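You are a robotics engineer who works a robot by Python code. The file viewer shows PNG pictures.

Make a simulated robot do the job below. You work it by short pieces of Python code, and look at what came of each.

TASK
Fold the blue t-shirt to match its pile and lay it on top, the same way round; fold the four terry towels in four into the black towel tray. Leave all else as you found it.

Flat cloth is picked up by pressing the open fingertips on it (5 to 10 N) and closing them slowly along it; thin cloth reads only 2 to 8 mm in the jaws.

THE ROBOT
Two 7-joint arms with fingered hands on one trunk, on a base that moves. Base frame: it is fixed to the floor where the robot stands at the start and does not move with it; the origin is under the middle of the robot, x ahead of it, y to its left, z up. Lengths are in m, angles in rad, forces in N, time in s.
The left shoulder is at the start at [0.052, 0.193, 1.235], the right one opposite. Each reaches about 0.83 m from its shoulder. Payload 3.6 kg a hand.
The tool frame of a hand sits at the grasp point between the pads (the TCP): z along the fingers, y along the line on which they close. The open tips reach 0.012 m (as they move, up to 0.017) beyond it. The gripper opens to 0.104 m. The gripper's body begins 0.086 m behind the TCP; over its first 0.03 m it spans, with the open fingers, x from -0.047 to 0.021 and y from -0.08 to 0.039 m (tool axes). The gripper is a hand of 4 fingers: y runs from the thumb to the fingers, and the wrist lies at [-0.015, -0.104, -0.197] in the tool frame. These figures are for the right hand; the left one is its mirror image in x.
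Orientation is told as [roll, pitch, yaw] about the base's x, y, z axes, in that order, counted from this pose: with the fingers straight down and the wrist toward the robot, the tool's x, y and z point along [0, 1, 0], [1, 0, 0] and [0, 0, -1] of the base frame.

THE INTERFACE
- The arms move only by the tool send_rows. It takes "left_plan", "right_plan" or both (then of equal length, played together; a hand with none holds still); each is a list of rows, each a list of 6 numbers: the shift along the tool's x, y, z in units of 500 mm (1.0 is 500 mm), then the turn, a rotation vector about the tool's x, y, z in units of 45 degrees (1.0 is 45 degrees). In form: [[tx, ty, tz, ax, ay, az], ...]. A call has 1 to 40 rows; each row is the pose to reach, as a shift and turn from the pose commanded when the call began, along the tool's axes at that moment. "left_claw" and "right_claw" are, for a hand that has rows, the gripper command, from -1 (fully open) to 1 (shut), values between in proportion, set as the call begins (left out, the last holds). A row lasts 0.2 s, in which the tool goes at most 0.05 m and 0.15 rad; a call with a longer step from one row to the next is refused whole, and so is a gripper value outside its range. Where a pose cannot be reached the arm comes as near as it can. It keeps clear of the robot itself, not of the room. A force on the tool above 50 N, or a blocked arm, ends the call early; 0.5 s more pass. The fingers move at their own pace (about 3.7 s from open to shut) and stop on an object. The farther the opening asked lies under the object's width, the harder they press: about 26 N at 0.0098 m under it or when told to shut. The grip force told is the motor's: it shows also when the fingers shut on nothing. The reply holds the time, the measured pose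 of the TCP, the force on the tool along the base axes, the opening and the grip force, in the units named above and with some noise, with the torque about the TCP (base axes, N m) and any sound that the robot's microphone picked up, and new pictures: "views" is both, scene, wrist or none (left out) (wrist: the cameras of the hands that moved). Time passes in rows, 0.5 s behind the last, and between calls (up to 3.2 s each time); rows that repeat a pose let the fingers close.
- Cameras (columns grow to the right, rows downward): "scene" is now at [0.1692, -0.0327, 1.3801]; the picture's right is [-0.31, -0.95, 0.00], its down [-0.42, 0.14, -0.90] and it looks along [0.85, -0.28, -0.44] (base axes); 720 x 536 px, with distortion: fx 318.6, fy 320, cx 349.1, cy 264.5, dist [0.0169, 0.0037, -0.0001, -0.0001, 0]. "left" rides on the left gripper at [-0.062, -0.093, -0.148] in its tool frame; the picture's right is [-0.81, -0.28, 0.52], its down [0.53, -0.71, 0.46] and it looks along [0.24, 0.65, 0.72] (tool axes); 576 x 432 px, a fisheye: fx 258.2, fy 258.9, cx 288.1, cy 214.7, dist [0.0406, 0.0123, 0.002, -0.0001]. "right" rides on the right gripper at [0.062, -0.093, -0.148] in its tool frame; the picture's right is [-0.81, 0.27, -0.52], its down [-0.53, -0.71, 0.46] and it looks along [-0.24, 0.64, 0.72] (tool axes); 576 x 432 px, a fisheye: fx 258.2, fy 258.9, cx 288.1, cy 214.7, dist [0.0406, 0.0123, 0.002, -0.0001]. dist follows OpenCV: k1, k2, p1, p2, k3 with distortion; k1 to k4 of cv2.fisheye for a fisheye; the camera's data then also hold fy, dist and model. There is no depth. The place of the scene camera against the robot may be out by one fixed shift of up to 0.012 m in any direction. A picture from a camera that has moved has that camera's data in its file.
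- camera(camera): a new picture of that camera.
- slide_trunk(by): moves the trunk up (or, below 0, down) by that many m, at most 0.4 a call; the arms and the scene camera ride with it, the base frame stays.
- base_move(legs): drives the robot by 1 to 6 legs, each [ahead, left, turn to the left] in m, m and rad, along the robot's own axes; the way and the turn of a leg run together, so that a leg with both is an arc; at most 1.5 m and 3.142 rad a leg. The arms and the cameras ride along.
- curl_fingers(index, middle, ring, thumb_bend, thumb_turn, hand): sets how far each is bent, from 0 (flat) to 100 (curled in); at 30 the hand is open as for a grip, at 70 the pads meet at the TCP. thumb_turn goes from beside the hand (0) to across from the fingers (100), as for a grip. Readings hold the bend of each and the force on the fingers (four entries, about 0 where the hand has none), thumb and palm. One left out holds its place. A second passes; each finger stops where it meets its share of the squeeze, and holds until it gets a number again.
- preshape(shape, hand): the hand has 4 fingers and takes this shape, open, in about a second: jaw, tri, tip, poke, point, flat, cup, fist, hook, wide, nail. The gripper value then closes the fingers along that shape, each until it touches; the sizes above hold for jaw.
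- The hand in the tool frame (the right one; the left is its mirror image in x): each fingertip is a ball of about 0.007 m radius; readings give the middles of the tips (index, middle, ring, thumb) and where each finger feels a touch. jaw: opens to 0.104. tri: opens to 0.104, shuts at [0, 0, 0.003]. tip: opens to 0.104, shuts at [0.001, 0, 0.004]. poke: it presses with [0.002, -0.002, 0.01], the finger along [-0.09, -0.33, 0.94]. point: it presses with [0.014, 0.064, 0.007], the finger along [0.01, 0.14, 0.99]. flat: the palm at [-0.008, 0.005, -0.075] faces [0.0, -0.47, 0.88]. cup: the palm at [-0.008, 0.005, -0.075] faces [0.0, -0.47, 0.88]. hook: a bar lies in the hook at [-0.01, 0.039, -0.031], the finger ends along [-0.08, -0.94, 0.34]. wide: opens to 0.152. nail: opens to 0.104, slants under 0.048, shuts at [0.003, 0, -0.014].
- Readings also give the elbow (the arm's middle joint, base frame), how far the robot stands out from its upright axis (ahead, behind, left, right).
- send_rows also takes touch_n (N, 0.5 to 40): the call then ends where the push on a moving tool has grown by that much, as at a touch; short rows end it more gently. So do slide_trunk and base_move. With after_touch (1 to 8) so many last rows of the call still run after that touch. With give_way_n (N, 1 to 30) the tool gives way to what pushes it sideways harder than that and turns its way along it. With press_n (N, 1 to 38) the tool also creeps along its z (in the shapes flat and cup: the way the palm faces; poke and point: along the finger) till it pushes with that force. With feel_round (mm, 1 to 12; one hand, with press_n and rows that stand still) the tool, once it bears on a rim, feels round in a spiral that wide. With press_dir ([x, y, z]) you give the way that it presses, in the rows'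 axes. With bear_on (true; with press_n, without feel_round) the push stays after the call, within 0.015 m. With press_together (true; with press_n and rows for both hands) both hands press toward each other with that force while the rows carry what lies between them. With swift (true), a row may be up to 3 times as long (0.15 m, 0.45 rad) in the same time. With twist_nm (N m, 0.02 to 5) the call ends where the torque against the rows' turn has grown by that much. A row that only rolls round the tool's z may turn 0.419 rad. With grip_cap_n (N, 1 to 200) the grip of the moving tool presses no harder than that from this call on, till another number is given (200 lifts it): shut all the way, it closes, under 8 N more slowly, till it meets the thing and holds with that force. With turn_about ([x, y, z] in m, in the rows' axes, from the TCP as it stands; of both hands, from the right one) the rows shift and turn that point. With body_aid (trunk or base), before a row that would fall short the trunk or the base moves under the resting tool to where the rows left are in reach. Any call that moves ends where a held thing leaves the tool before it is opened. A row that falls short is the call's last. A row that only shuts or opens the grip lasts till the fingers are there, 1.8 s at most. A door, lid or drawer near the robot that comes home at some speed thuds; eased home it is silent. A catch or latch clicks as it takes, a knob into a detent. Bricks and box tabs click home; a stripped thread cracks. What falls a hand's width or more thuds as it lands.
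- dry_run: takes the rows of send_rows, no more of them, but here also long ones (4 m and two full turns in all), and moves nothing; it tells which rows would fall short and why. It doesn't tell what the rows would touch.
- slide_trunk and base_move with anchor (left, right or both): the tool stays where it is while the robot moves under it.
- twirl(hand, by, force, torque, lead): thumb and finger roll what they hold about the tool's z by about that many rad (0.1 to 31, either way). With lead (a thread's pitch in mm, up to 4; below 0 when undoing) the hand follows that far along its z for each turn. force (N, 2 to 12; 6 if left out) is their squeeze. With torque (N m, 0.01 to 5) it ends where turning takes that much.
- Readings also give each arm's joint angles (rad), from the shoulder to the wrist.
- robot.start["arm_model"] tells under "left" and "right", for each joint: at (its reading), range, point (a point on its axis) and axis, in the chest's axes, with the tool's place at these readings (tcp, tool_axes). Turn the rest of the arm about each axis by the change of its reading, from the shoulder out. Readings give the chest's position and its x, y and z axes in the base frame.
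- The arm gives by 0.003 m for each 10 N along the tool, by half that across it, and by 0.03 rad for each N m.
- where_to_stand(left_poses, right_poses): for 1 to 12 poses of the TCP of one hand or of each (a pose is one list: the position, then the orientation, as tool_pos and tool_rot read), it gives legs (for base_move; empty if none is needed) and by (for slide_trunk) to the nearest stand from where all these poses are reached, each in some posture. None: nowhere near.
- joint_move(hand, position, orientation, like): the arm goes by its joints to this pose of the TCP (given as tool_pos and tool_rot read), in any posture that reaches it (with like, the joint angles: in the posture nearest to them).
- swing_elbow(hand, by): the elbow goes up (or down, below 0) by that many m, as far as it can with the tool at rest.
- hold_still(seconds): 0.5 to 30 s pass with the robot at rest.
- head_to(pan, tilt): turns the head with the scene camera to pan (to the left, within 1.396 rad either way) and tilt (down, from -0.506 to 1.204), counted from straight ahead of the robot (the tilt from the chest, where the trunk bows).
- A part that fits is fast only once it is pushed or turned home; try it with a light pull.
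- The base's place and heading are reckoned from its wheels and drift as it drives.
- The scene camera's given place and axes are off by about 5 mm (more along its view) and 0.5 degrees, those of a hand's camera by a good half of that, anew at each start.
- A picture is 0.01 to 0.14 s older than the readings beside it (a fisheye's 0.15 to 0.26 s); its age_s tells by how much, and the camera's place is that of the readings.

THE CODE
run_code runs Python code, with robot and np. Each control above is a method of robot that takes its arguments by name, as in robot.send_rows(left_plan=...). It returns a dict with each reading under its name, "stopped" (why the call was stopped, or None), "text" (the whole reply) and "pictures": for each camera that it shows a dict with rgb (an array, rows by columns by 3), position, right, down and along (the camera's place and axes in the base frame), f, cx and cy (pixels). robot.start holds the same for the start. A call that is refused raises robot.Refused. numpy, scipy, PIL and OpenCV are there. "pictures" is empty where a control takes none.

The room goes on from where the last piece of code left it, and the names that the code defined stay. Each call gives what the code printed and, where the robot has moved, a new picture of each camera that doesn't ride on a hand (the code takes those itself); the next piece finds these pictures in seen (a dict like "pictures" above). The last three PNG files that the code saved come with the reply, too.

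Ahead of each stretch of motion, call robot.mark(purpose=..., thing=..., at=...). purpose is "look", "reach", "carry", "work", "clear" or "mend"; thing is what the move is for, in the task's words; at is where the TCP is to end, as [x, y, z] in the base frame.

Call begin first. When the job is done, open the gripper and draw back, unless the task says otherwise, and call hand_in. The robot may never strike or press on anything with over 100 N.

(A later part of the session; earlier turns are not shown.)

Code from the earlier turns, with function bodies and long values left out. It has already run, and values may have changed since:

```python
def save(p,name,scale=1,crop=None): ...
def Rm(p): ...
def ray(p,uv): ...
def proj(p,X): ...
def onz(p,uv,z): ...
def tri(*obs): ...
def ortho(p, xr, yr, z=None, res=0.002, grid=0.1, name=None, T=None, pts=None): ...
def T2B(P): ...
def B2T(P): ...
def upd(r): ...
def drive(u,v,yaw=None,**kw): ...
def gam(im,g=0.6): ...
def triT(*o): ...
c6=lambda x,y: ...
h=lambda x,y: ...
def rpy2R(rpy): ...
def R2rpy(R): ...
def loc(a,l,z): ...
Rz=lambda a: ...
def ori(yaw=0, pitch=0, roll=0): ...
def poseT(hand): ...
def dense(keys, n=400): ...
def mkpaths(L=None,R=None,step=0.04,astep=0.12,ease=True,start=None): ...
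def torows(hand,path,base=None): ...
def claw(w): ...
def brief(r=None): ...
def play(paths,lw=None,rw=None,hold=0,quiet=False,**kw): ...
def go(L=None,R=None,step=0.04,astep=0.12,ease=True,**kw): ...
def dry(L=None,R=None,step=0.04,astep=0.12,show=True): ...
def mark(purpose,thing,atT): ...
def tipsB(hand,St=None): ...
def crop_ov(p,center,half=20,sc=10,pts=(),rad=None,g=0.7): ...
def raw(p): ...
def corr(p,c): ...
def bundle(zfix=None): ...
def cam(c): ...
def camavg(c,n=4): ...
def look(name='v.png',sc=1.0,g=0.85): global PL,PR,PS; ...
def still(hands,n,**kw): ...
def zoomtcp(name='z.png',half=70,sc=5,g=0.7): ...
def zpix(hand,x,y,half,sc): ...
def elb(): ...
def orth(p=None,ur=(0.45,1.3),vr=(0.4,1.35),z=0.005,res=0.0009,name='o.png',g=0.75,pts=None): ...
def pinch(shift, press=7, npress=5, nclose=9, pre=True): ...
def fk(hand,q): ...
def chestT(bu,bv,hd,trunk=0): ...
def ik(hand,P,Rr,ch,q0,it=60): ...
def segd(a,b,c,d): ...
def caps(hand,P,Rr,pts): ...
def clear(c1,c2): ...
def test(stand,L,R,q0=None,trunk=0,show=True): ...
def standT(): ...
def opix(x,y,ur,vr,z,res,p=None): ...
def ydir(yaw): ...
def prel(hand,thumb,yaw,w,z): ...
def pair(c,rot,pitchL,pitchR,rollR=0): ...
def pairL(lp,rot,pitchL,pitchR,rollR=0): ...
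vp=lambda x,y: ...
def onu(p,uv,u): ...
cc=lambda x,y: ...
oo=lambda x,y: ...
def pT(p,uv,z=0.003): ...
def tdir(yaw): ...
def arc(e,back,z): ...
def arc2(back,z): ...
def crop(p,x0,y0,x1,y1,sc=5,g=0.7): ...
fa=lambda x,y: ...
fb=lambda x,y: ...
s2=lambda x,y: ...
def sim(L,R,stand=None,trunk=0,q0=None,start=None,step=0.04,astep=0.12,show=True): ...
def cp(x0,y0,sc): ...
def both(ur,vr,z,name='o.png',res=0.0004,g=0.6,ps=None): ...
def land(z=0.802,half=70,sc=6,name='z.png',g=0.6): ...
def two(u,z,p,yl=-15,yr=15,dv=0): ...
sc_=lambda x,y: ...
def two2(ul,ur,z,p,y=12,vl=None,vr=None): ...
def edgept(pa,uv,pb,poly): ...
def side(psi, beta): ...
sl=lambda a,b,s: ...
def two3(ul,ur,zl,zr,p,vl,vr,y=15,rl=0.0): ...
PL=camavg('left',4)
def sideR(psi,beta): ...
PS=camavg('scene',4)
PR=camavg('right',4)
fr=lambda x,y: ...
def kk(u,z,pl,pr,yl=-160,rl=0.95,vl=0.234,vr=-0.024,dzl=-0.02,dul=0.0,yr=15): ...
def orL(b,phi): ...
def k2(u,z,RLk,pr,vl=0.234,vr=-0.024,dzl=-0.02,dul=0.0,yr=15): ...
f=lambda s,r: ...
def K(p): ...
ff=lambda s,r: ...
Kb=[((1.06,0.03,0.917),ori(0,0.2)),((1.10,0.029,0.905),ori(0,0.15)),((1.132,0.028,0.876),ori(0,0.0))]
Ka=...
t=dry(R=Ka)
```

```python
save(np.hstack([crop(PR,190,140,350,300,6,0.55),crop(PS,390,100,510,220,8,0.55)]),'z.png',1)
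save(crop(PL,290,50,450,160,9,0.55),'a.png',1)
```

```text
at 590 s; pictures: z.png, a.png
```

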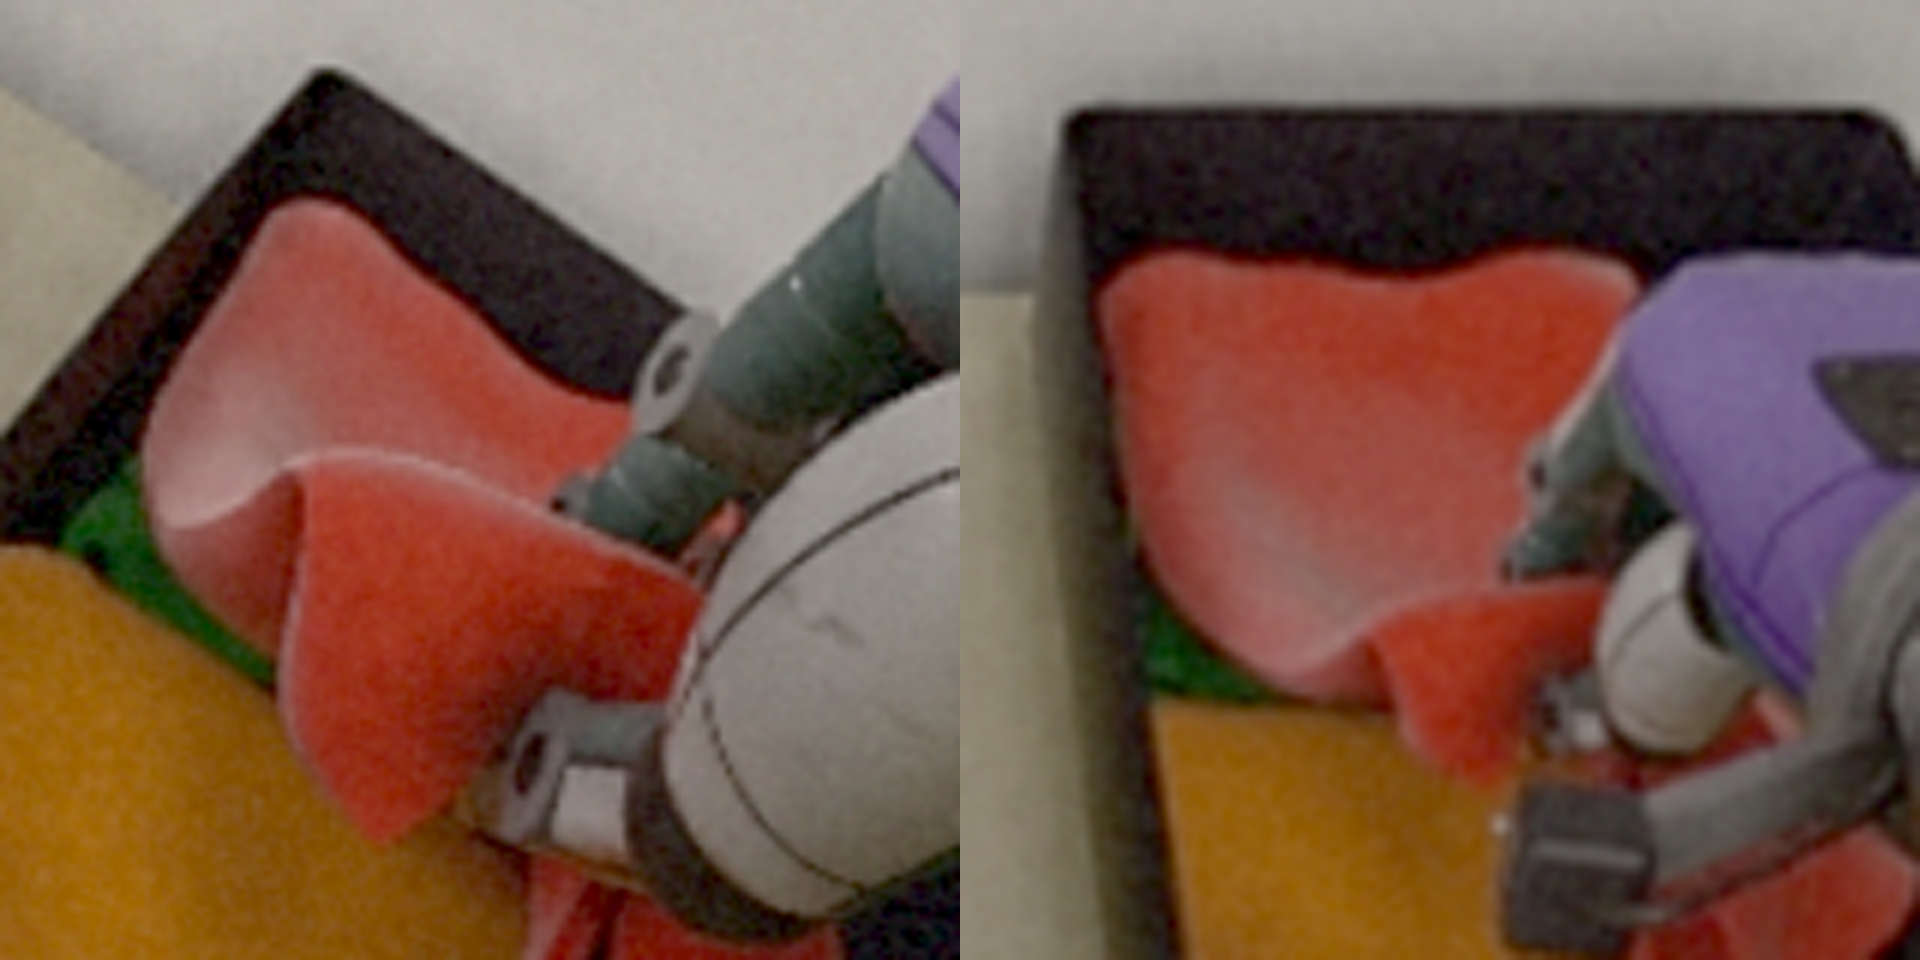

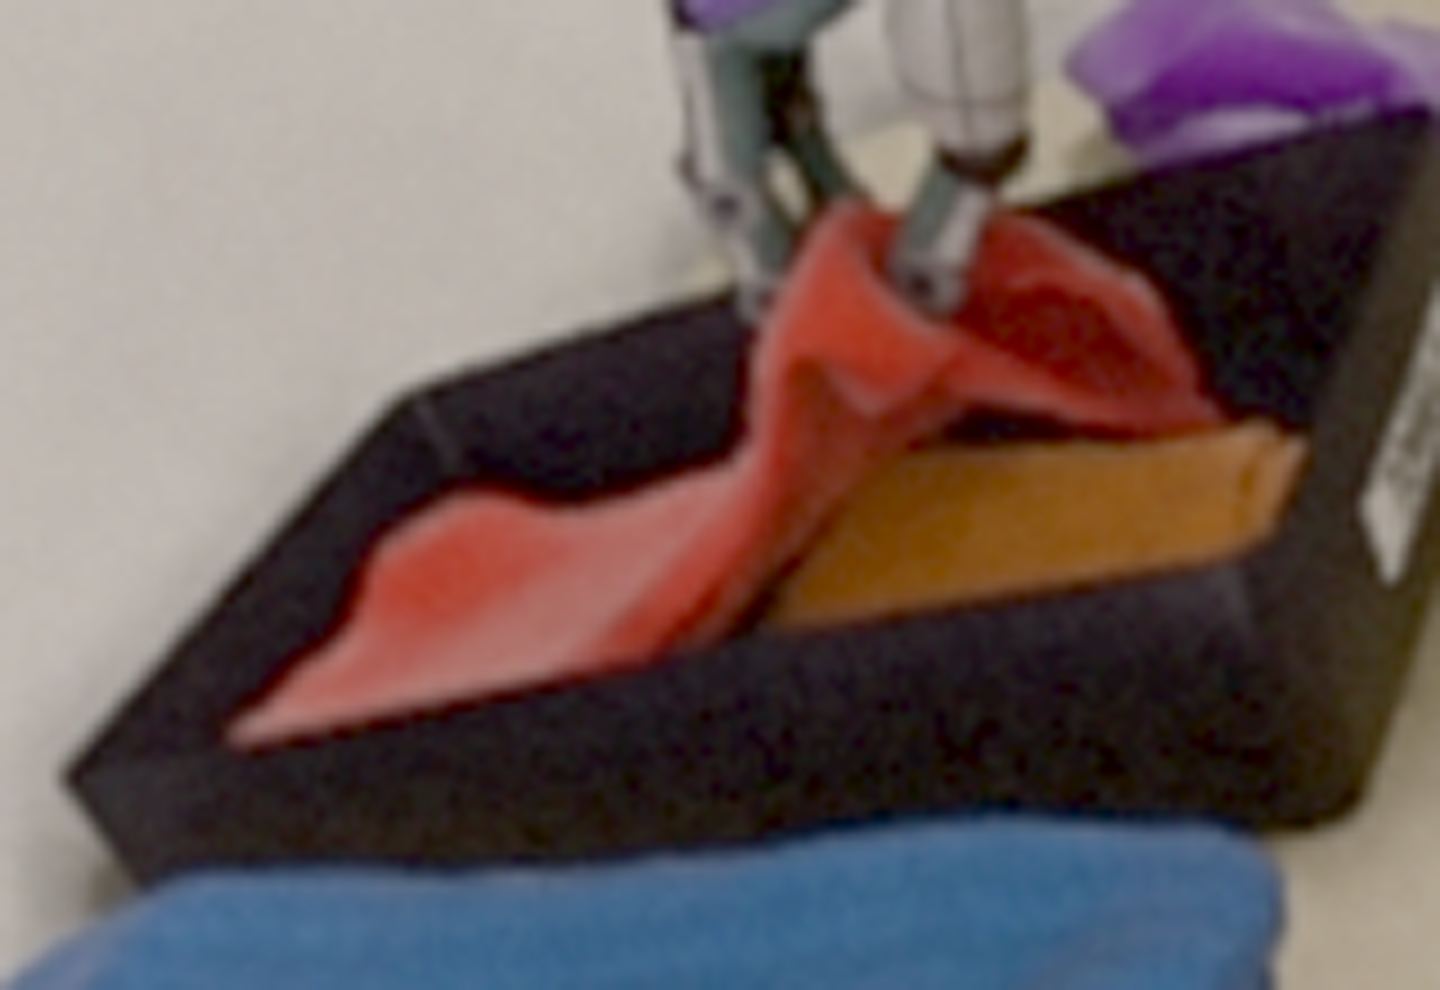

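```python
cR=cp(190,140,6); cS=cp(390,100,8); cL=cp(290,50,9)
print('farL',triT((PR,cR(305,200)),(PS,cS(1160-960,255)),(PL,cL(232,738))))
print('farL SR',triT((PR,cR(305,200)),(PS,cS(1160-960,255))))
print('far mid',edgept(PS,cS(1400-960,272),PL,[cL(232,738),cL(290,675),cL(345,615),cL(375,550)]))
print('far R',edgept(PS,cS(1560-960,250),PL,[cL(345,615),cL(375,550),cL(420,515),cL(470,492)]))
print('far R2',edgept(PS,cS(1630-960,275),PL,[cL(345,615),cL(375,550),cL(420,515),cL(470,492)]))
print('orange far-left',triT((PS,cS(1152-960,703)),(PR,cR(30,550))))
```

```text
farL (array([1.1703, 0.086 , 0.8575]), [[3.1, -0.7], [-1.6, 1.3], [0.2, 0.3]])
farL SR (array([1.1723, 0.0858, 0.856 ]), [[2.9, -0.3], [-1.7, 1.4]])
far mid (array([1.1591, 0.0218, 0.8632]), np.float64(0.3))
far R (array([ 1.1799, -0.0266,  0.8553]), np.float64(0.2))
far R2 (array([ 1.1721, -0.0444,  0.8531]), np.float64(0.3))
orange far-left (array([1.0288, 0.097 , 0.8326]), [[-0.4, 0.6], [1.1, -0.7]])
at 590 s; pictures: none, as the robot has not moved
```

```python
Kb=[((0.992,0.028,0.918),ori(0,-0.2)),((1.035,0.028,0.926),ori(0,0.1)),((1.09,0.028,0.908),ori(0,0.15)),((1.133,0.027,0.874),ori(0,0.0))]
t=dry(R=Kb)
if 'every row' in t:
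    mark('work','red towel',(1.133,0.027,0.874))
    r=go(R=Kb,step=0.014,astep=0.08)
    look()
    save(np.hstack([crop(PR,130,170,380,420,4,0.55),crop(PS,400,100,525,225,8,0.55)]),'z.png',1)
```

```text
9 rows: every row is in reach
stopped: None | t 593.7 | []
  left T [0.8396 0.4685 0.9704] rpy [-0.01 -0.29 -0.7 ] F [0.3, -0.4, 0.3] w 0.0403 g 0.1 ff [0.1, 0.0, 0.0, 0.0, 0.0, 0.0]
  right T [1.133  0.0284 0.8729] rpy [0.   0.01 0.  ] F [0.2, 0.3, -0.3] w 0.0011 g 25.9 ff [0.0, 0.0, 0.0, 0.0, 0.0, 0.1]
at 594 s; pictures: scene, v.png, z.png
```

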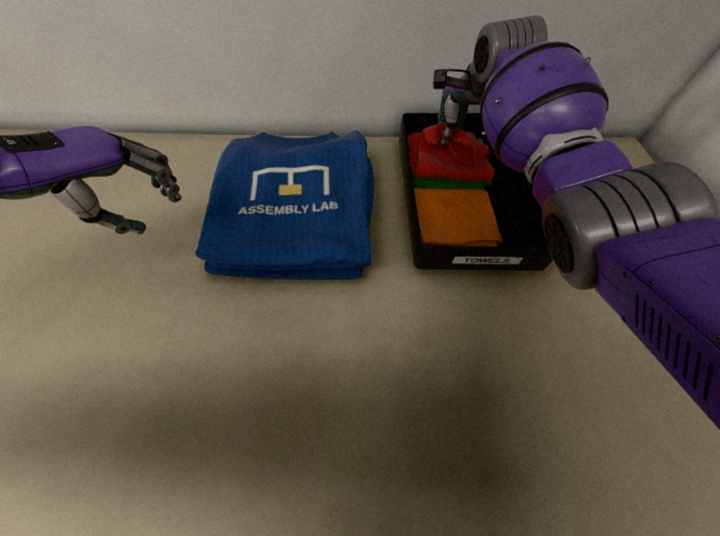

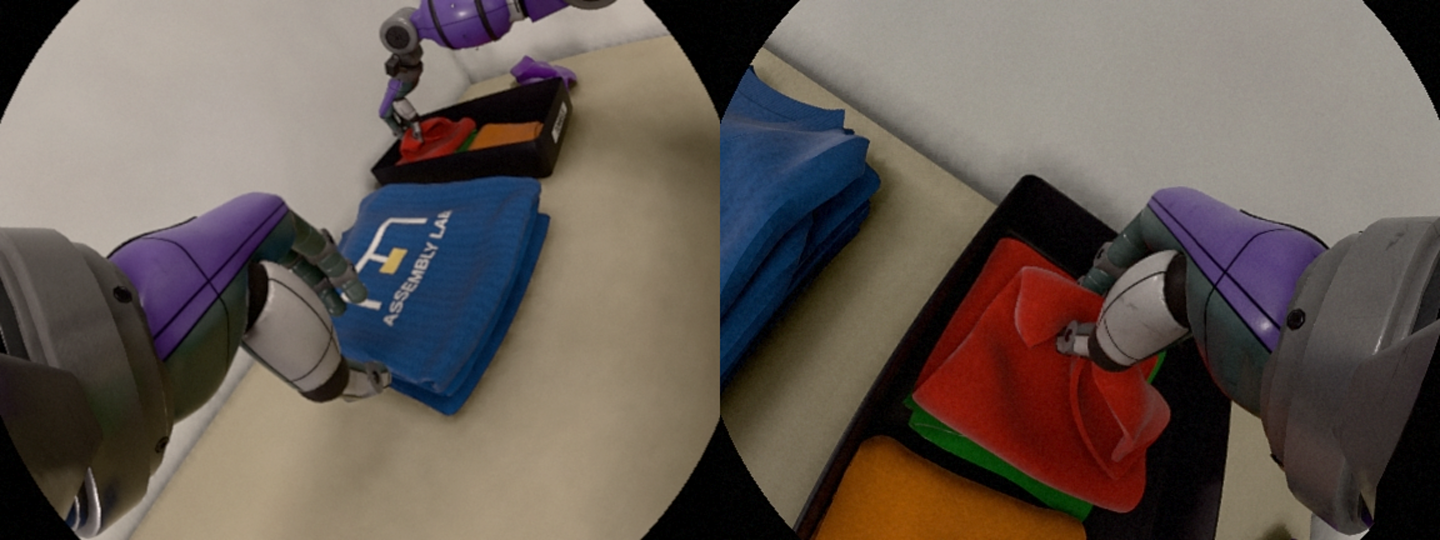

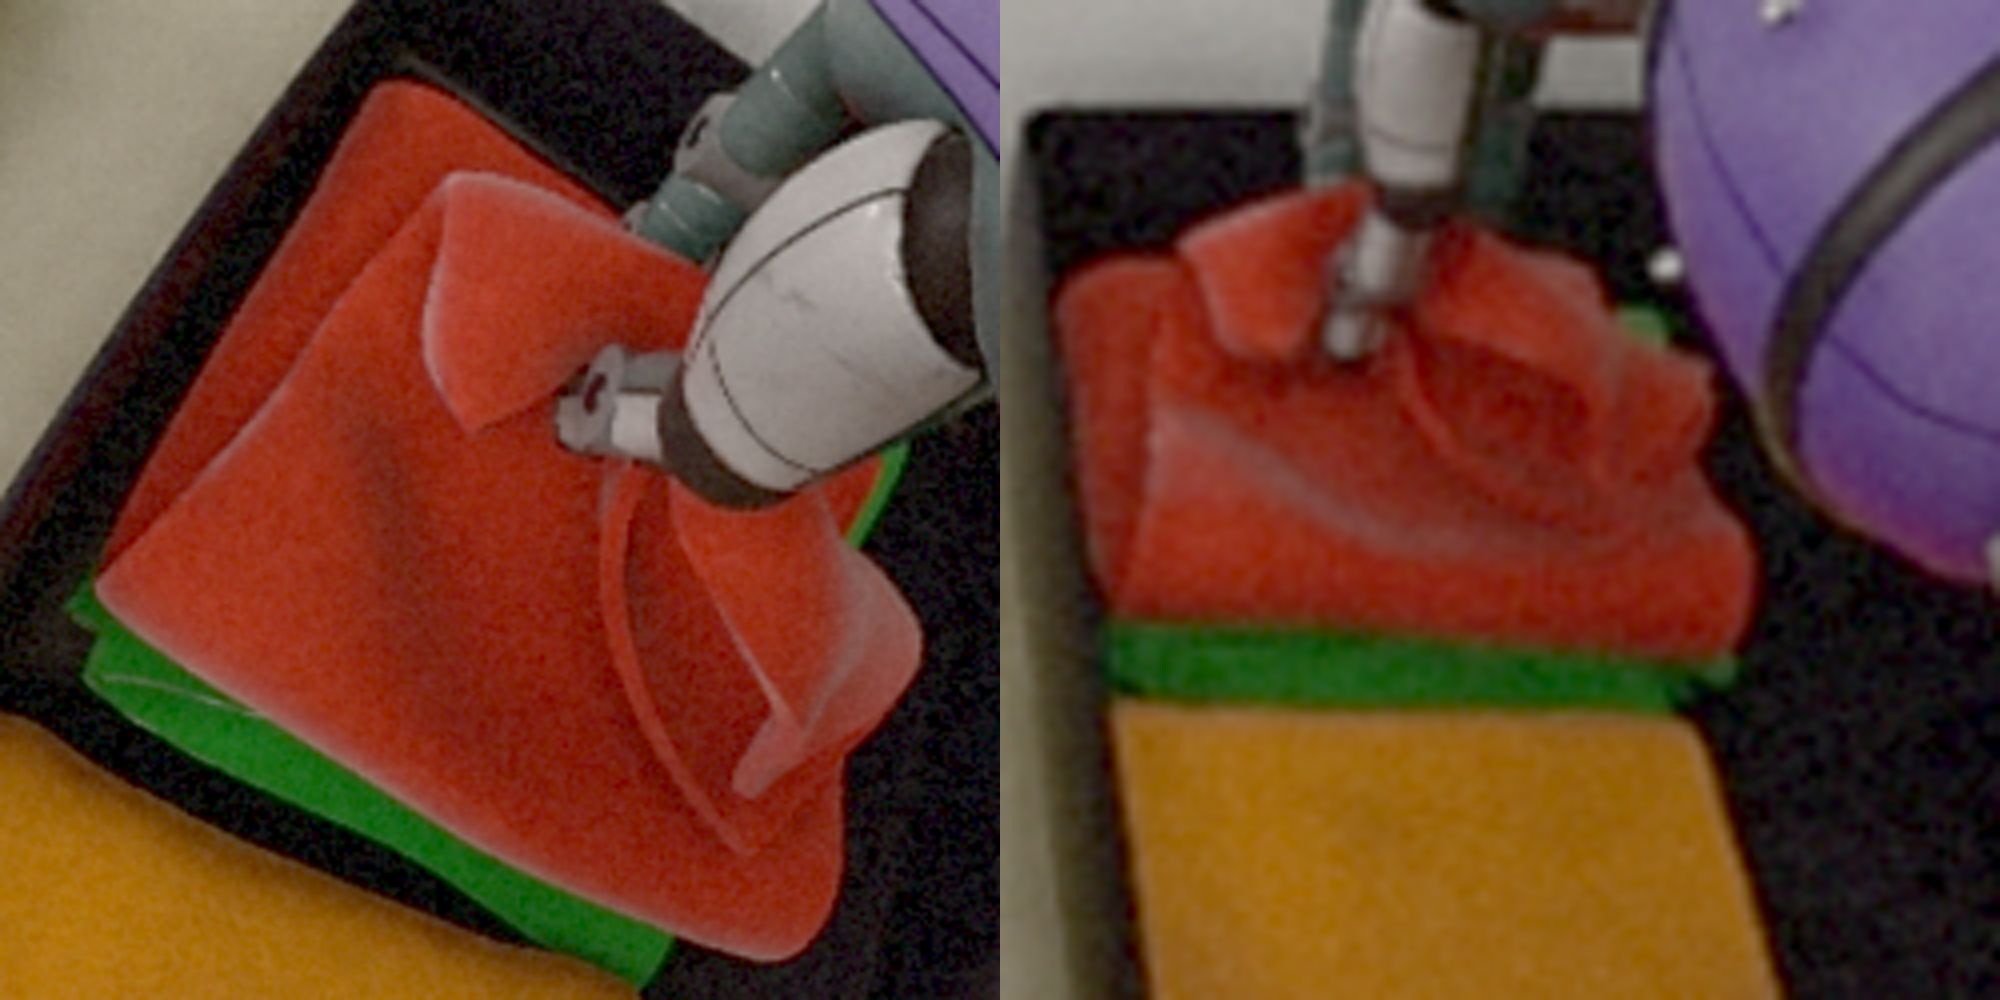

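```python
cR=cp(130,170,4); cS=cp(400,100,8)
ff=lambda r,s: triT((PR,cR(*r)),(PS,cS(s[0]-1000,s[1])))
print('lower farL',ff((378,88),(1075,275)))
print('fold L',ff((97,590),(1112,605)))
print('fold R',ff((820,930),(1752,610)))
print('ridge L',ff((446,178),(1178,245)))
print('ear L tip',ff((473,432),(1240,352)))
print('ridge R',ff((920,640),(1712,385)))
print('lower R edge',pT(PR,cR(880,470),0.04),pT(PR,cR(848,535),0.04), pT(PS,cS(600,290),0.05))
```

```text
lower farL (array([1.1698, 0.0943, 0.8548]), [[-0.0, -0.1], [0.0, 0.0]])
fold L (array([1.0631, 0.0919, 0.8346]), [[-1.0, -1.1], [0.5, 0.1]])
fold R (array([ 1.0556, -0.0647,  0.8407]), [[-2.1, -0.2], [0.9, -0.5]])
ridge L (array([1.1398, 0.0762, 0.8833]), [[0.1, 0.0], [-0.0, 0.0]])
ear L tip (array([1.1063, 0.0583, 0.8769]), [[-7.1, -4.7], [2.8, -0.2]])
ridge R (array([ 1.1201, -0.0631,  0.8569]), [[-0.5, -0.0], [0.2, -0.1]])
lower R edge [ 1.1664 -0.0578  0.839 ] [ 1.1454 -0.0518  0.839 ] [ 1.1713 -0.0478  0.849 ]
at 594 s; pictures: none, as the robot has not moved
```

```python
Kb=[((1.095,0.033,0.906),ori(0,0.05)),((1.04,0.04,0.922),ori(0,0.05)),((1.0,0.044,0.91),ori(0,-0.05))]
Kc=[((1.035,0.046,0.915),ori(0,0.15)),((1.075,0.046,0.90),ori(0,0.2)),((1.104,0.046,0.873),ori(0,0.1))]
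t=dry(R=Kb+Kc)
if 'every row' in t:
    mark('mend','red towel',(1.104,0.046,0.873))
    r=go(R=Kb+Kc,step=0.014,astep=0.08)
    look()
    save(np.hstack([crop(PR,130,150,380,400,4,0.55),crop(PS,400,100,525,225,8,0.55)]),'z.png',1)
```

```text
9 rows: every row is in reach
stopped: None | t 598.4 | []
  left T [0.8396 0.4686 0.9704] rpy [-0.01 -0.29 -0.7 ] F [0.5, -0.3, 0.2] w 0.0403 g 0.0 ff [0.0, 0.1, 0.0, 0.0, 0.1, 0.0]
  right T [1.1041 0.0461 0.8728] rpy [-0.   0.1  0. ] F [-0.1, 0.1, -0.2] w 0.0011 g 25.3 ff [0.1, 0.1, 0.0, 0.0, 0.0, 0.1]
at 598 s; pictures: scene, v.png, z.png
```

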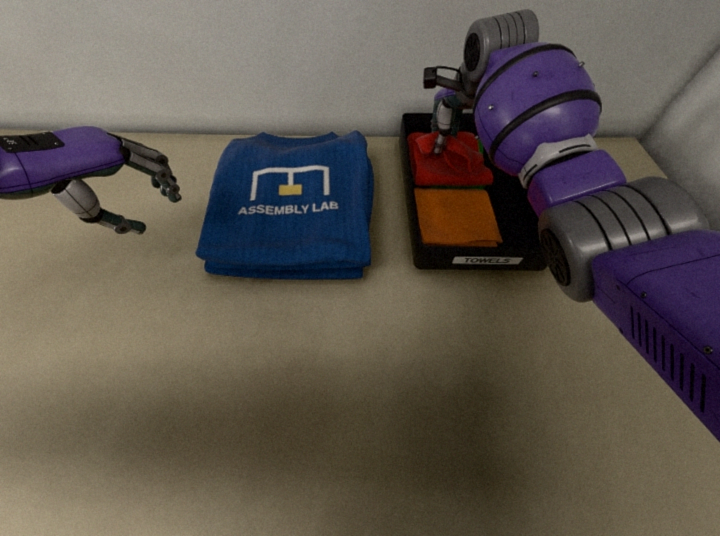

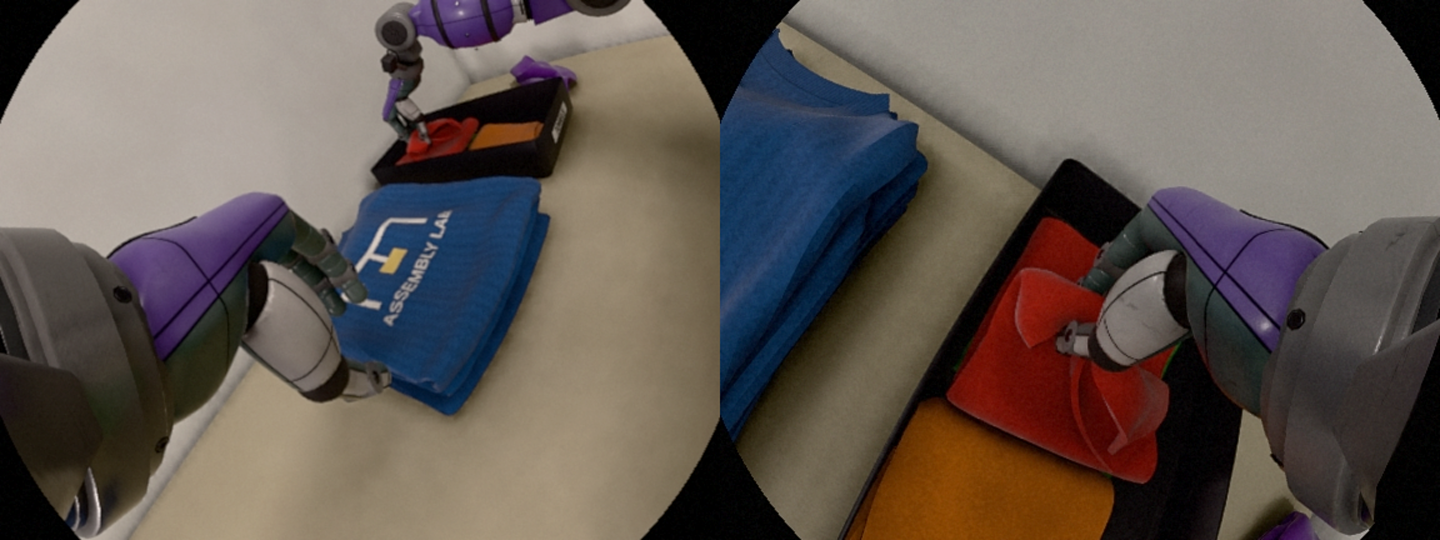

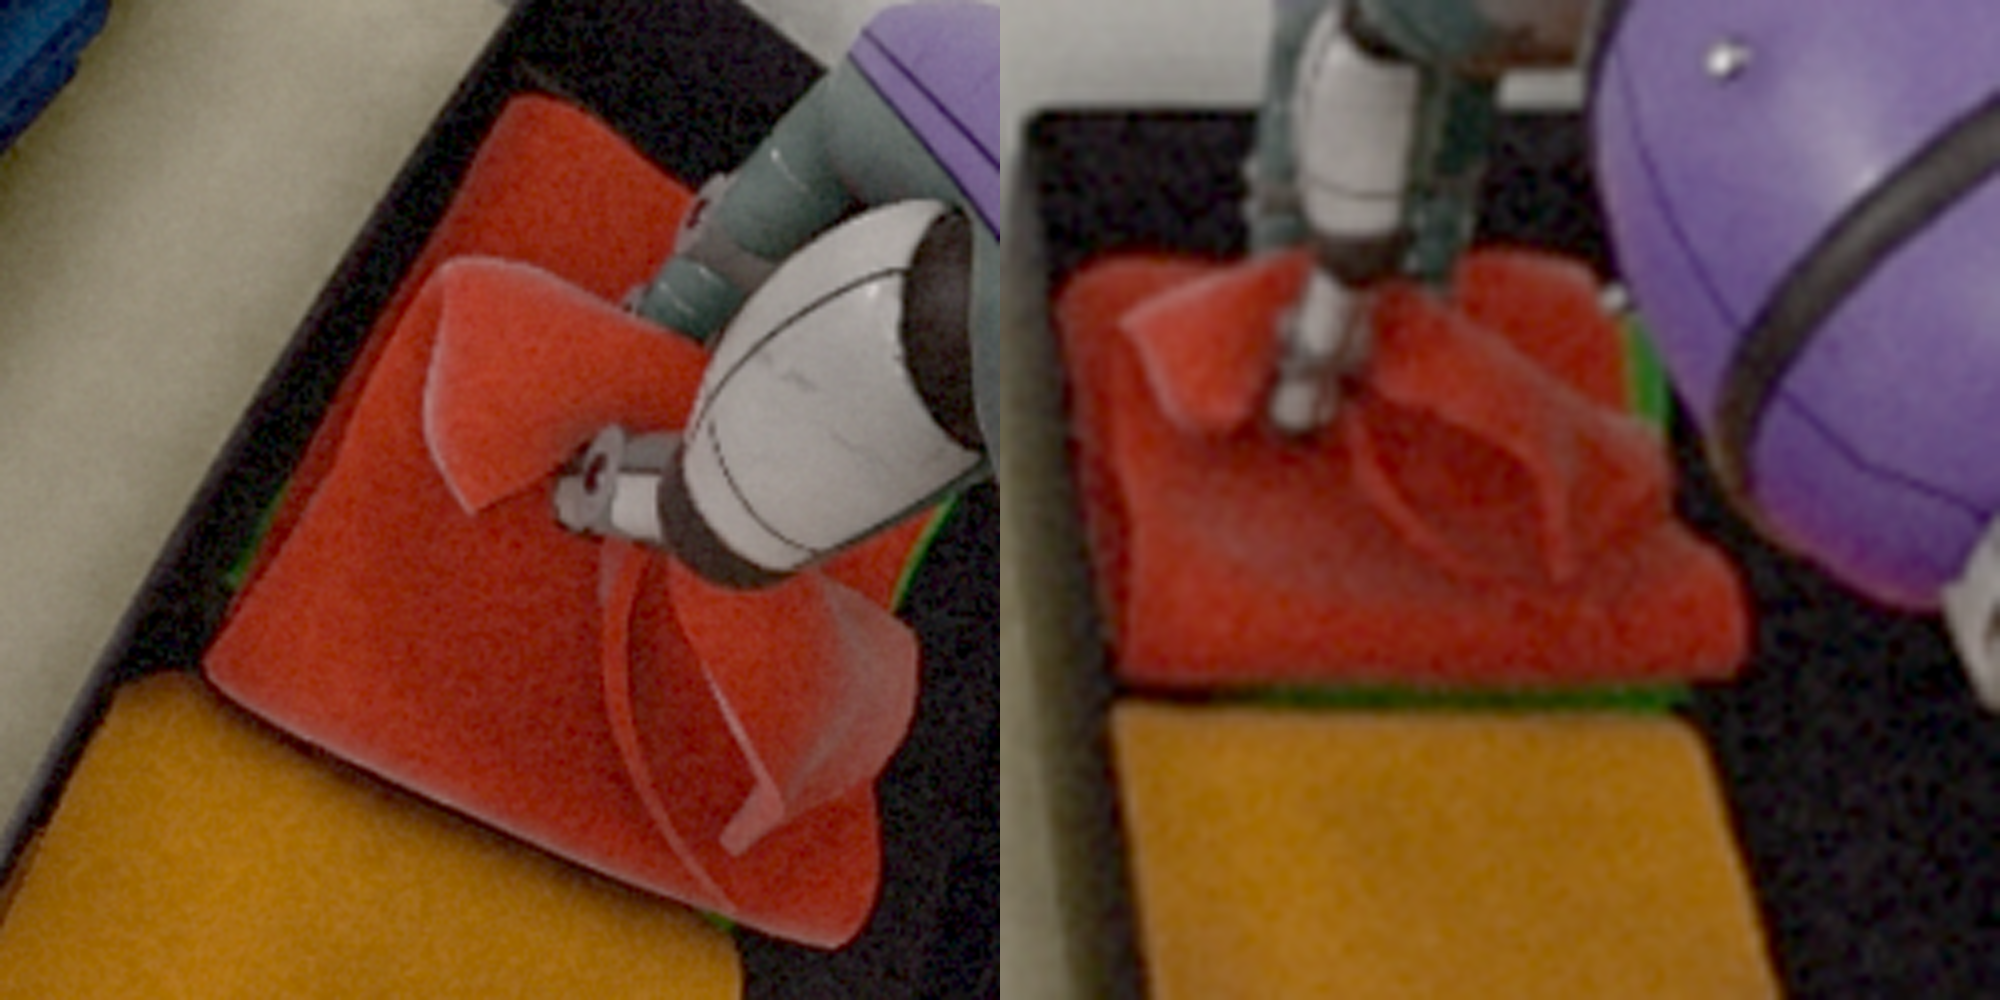

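```python
mark('work','red towel end',(1.108,0.04,0.882))
r=go(R=[((1.104,0.046,0.878),ori(0,0.0)),((1.102,0.04,0.888),ori(0,-0.5))],step=0.004,astep=0.07,rw=0.036)
look(); print([B2T(t).round(3) for t in tipsB('right')])
save(np.hstack([crop(PR,130,150,380,400,4,0.55),crop(PS,400,100,525,225,8,0.55)]),'z.png',1)
save(crop(PL,290,70,410,150,11,0.55),'a.png',1)
```

```text
stopped: None | t 600.9 | []
  left T [0.8397 0.4685 0.9704] rpy [-0.01 -0.29 -0.7 ] F [0.8, -0.3, 0.1] w 0.0403 g 0.0 ff [0.1, 0.0, 0.0, 0.1, 0.0, 0.0]
  right T [1.1015 0.0397 0.8882] rpy [-0.   -0.51 -0.  ] F [0.9, 0.1, -0.3] w 0.0374 g 0.0 ff [0.1, 0.0, 0.0, 0.0, 0.1, 0.0]
[array([1.126, 0.047, 0.896]), array([1.125, 0.029, 0.897]), array([1.124, 0.012, 0.901]), array([1.08 , 0.04 , 0.872])]
at 601 s; pictures: scene, v.png, z.png, a.png
```

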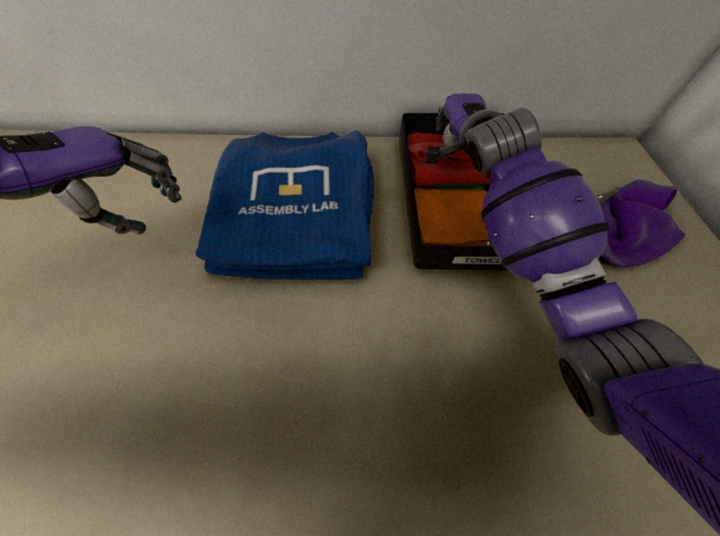

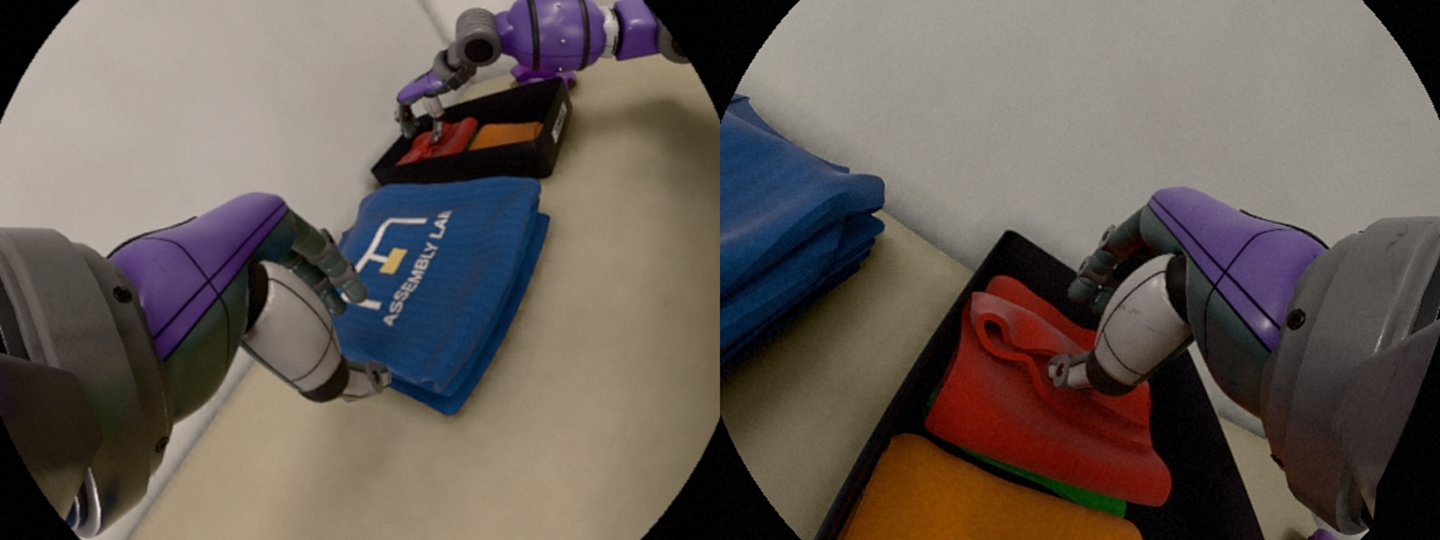

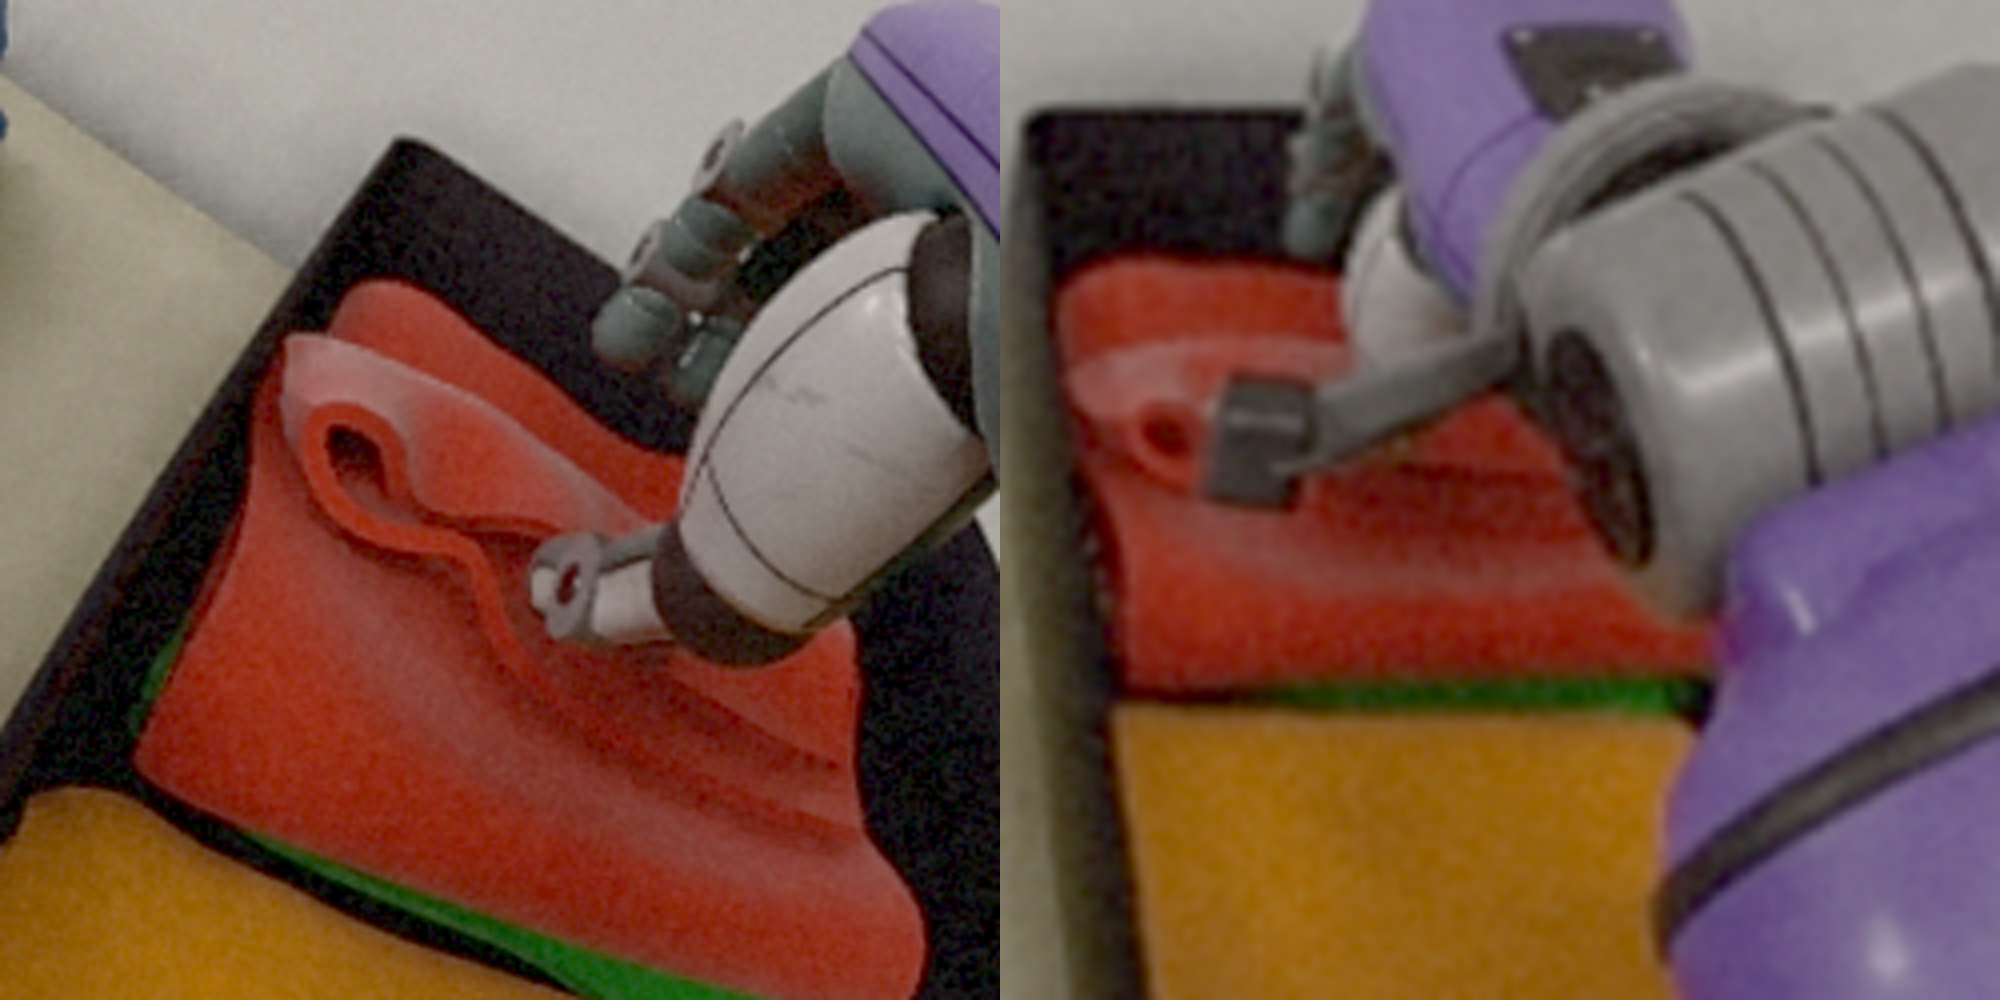

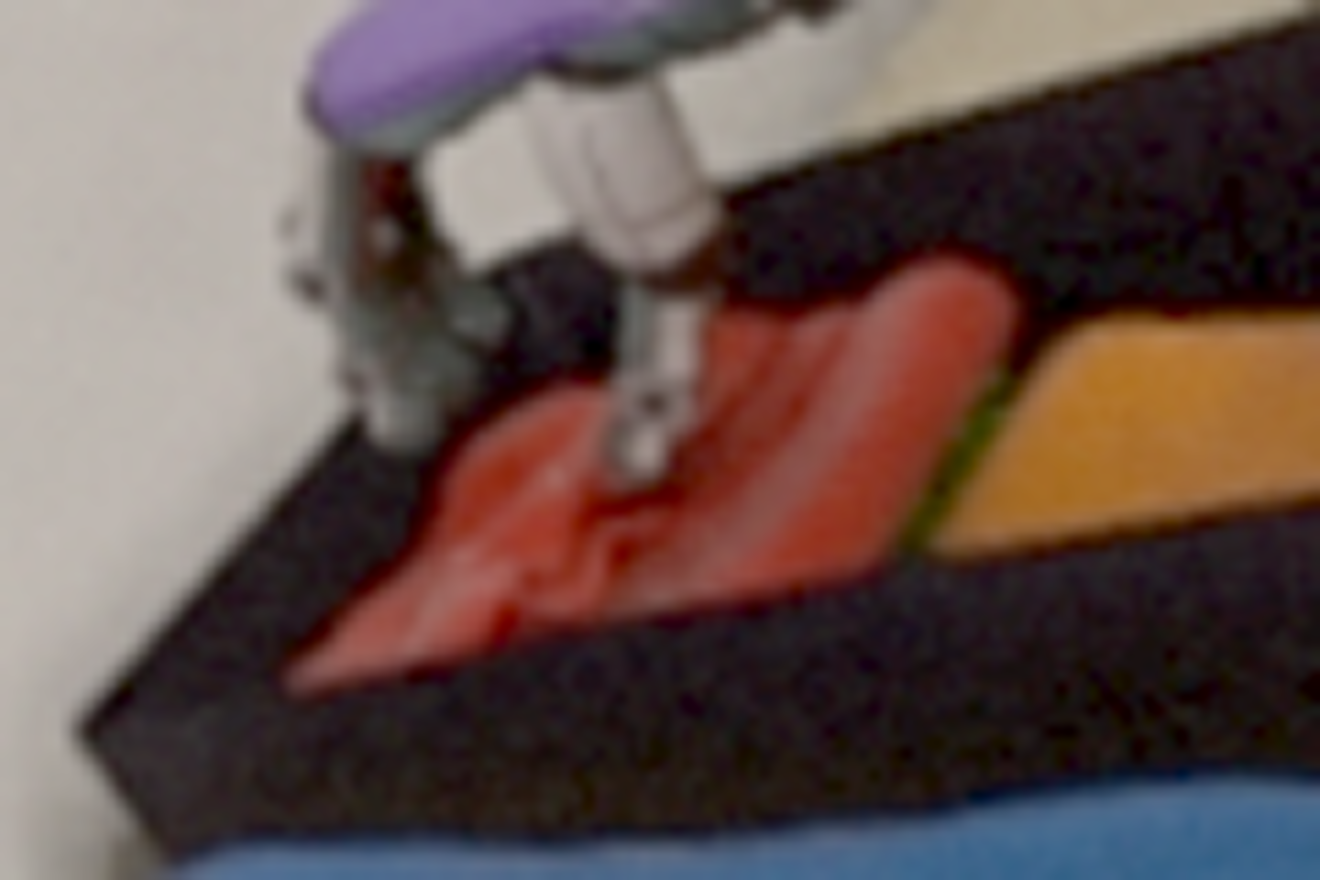

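```python
cR=cp(130,150,4); cS=cp(400,100,8); cL=cp(290,70,11)
print('tube end',triT((PR,cR(350,455)),(PS,cS(165,435))))
print('inner tent',triT((PR,cR(460,548)),(PL,cL(610,530))))
print('flap fold L',triT((PR,cR(290,340)),(PS,cS(70,365))))
pl=[cR(*q) for q in [(330,505),(380,535),(450,548),(490,600),(520,665),(560,700),(620,745),(700,785),(780,812),(860,835)]]
for q in [(420,505),(480,508),(530,512)]: print('inner edge',edgept(PS,cS(*q),PR,pl))
for q in [(700,450),(760,400),(800,360)]: print('inner edge L',edgept(PL,cL(*q),PR,pl))
print('fold L',triT((PR,cR(133,762)),(PS,cS(118,680))))
print('fold R',triT((PR,cR(925,950)),(PL,cL(1015,310))))
for q in [(350,345),(450,385),(540,440),(620,500)]: print('flap roll',pT(PR,cR(*q),0.06).round(3))
print('roll top via scene',[edgept(PS,cS(x,336),PR,[cR(*q) for q in [(290,335),(350,345),(450,385),(540,440),(620,500)]]) for x in (150,250,330)])
```

```text
tube end (array([1.0849, 0.0835, 0.8685]), [[0.5, -0.2], [-0.1, 0.1]])
inner tent (array([1.0848, 0.059 , 0.863 ]), [[0.1, -0.3], [0.1, 0.0]])
flap fold L (array([1.1285, 0.1007, 0.8548]), [[1.9, -1.7], [-0.4, 1.0]])
inner edge (array([1.0239, 0.0394, 0.8964]), np.float64(0.1))
inner edge (array([1.0309, 0.0229, 0.89  ]), np.float64(0.1))
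inner edge (array([1.0403, 0.0071, 0.8813]), np.float64(0.0))
inner edge L (array([1.0574, 0.0529, 0.8735]), np.float64(0.0))
inner edge L (array([1.0478, 0.0391, 0.875 ]), np.float64(0.0))
inner edge L (array([1.0466, 0.0213, 0.8737]), np.float64(0.1))
fold L (array([1.0391, 0.0923, 0.8316]), [[-1.3, -1.9], [0.6, 0.3]])
fold R (array([ 1.0732, -0.1026,  0.818 ]), [[1.8, 3.3], [-1.3, 0.5]])
flap roll [1.129 0.09  0.859]
flap roll [1.136 0.067 0.859]
flap roll [1.136 0.044 0.859]
flap roll [1.131 0.022 0.859]
roll top via scene [(array([1.1747, 0.0699, 0.8335]), np.float64(0.3)), (array([1.1549, 0.0479, 0.8474]), np.float64(0.6)), (array([1.1674, 0.0227, 0.8385]), np.float64(0.4))]
at 601 s; pictures: none, as the robot has not moved
```

```python
for q in [(520,665),(620,745),(780,812)]: print(pT(PR,cR(*q),0.05).round(3))
Rs=ori(0,-0.52); P_,R_=poseT('right'); th=R_.T@(B2T(tipsB('right')[3])-P_); print(th)
at=lambda p,R=Rs:(tuple(np.array(p)-R@th),R)
Ks=[at((1.066,0.052,0.868)),at((1.067,0.056,0.857)),at((1.10,0.052,0.858)),at((1.135,0.043,0.866)),at((1.166,0.035,0.872))]
t=dry(R=Ks)
if 'every row' in t:
    mark('work','red towel end',Ks[-1][0])
    r=go(R=Ks,step=0.009)
    look(); print([B2T(t).round(3) for t in tipsB('right')])
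    save(np.hstack([crop(PR,130,170,380,420,4,0.55),crop(PS,400,100,525,225,8,0.55)]),'z.png',1)
    save(crop(PL,290,70,410,150,11,0.55),'a.png',1)
```

```text
[1.08  0.037 0.849]
[1.073 0.015 0.849]
[ 1.073 -0.024  0.849]
[-0.0002 -0.0266  0.0038]
5 rows: every row is in reach
stopped: None | t 604.5 | []
  left T [0.8396 0.4686 0.9704] rpy [-0.01 -0.29 -0.7 ] F [0.6, -0.1, 0.3] w 0.0403 g 0.0 ff [0.0, 0.0, 0.0, 0.0, 0.0, 0.0]
  right T [1.1873 0.0352 0.8883] rpy [-0.   -0.51  0.01] F [0.3, 0.0, -0.2] w 0.0374 g 0.1 ff [0.1, 0.0, 0.0, 0.0, 0.1, 0.0]
[array([1.211, 0.043, 0.896]), array([1.211, 0.025, 0.897]), array([1.21 , 0.008, 0.901]), array([1.166, 0.035, 0.872])]
at 605 s; pictures: scene, v.png, z.png, a.png
```

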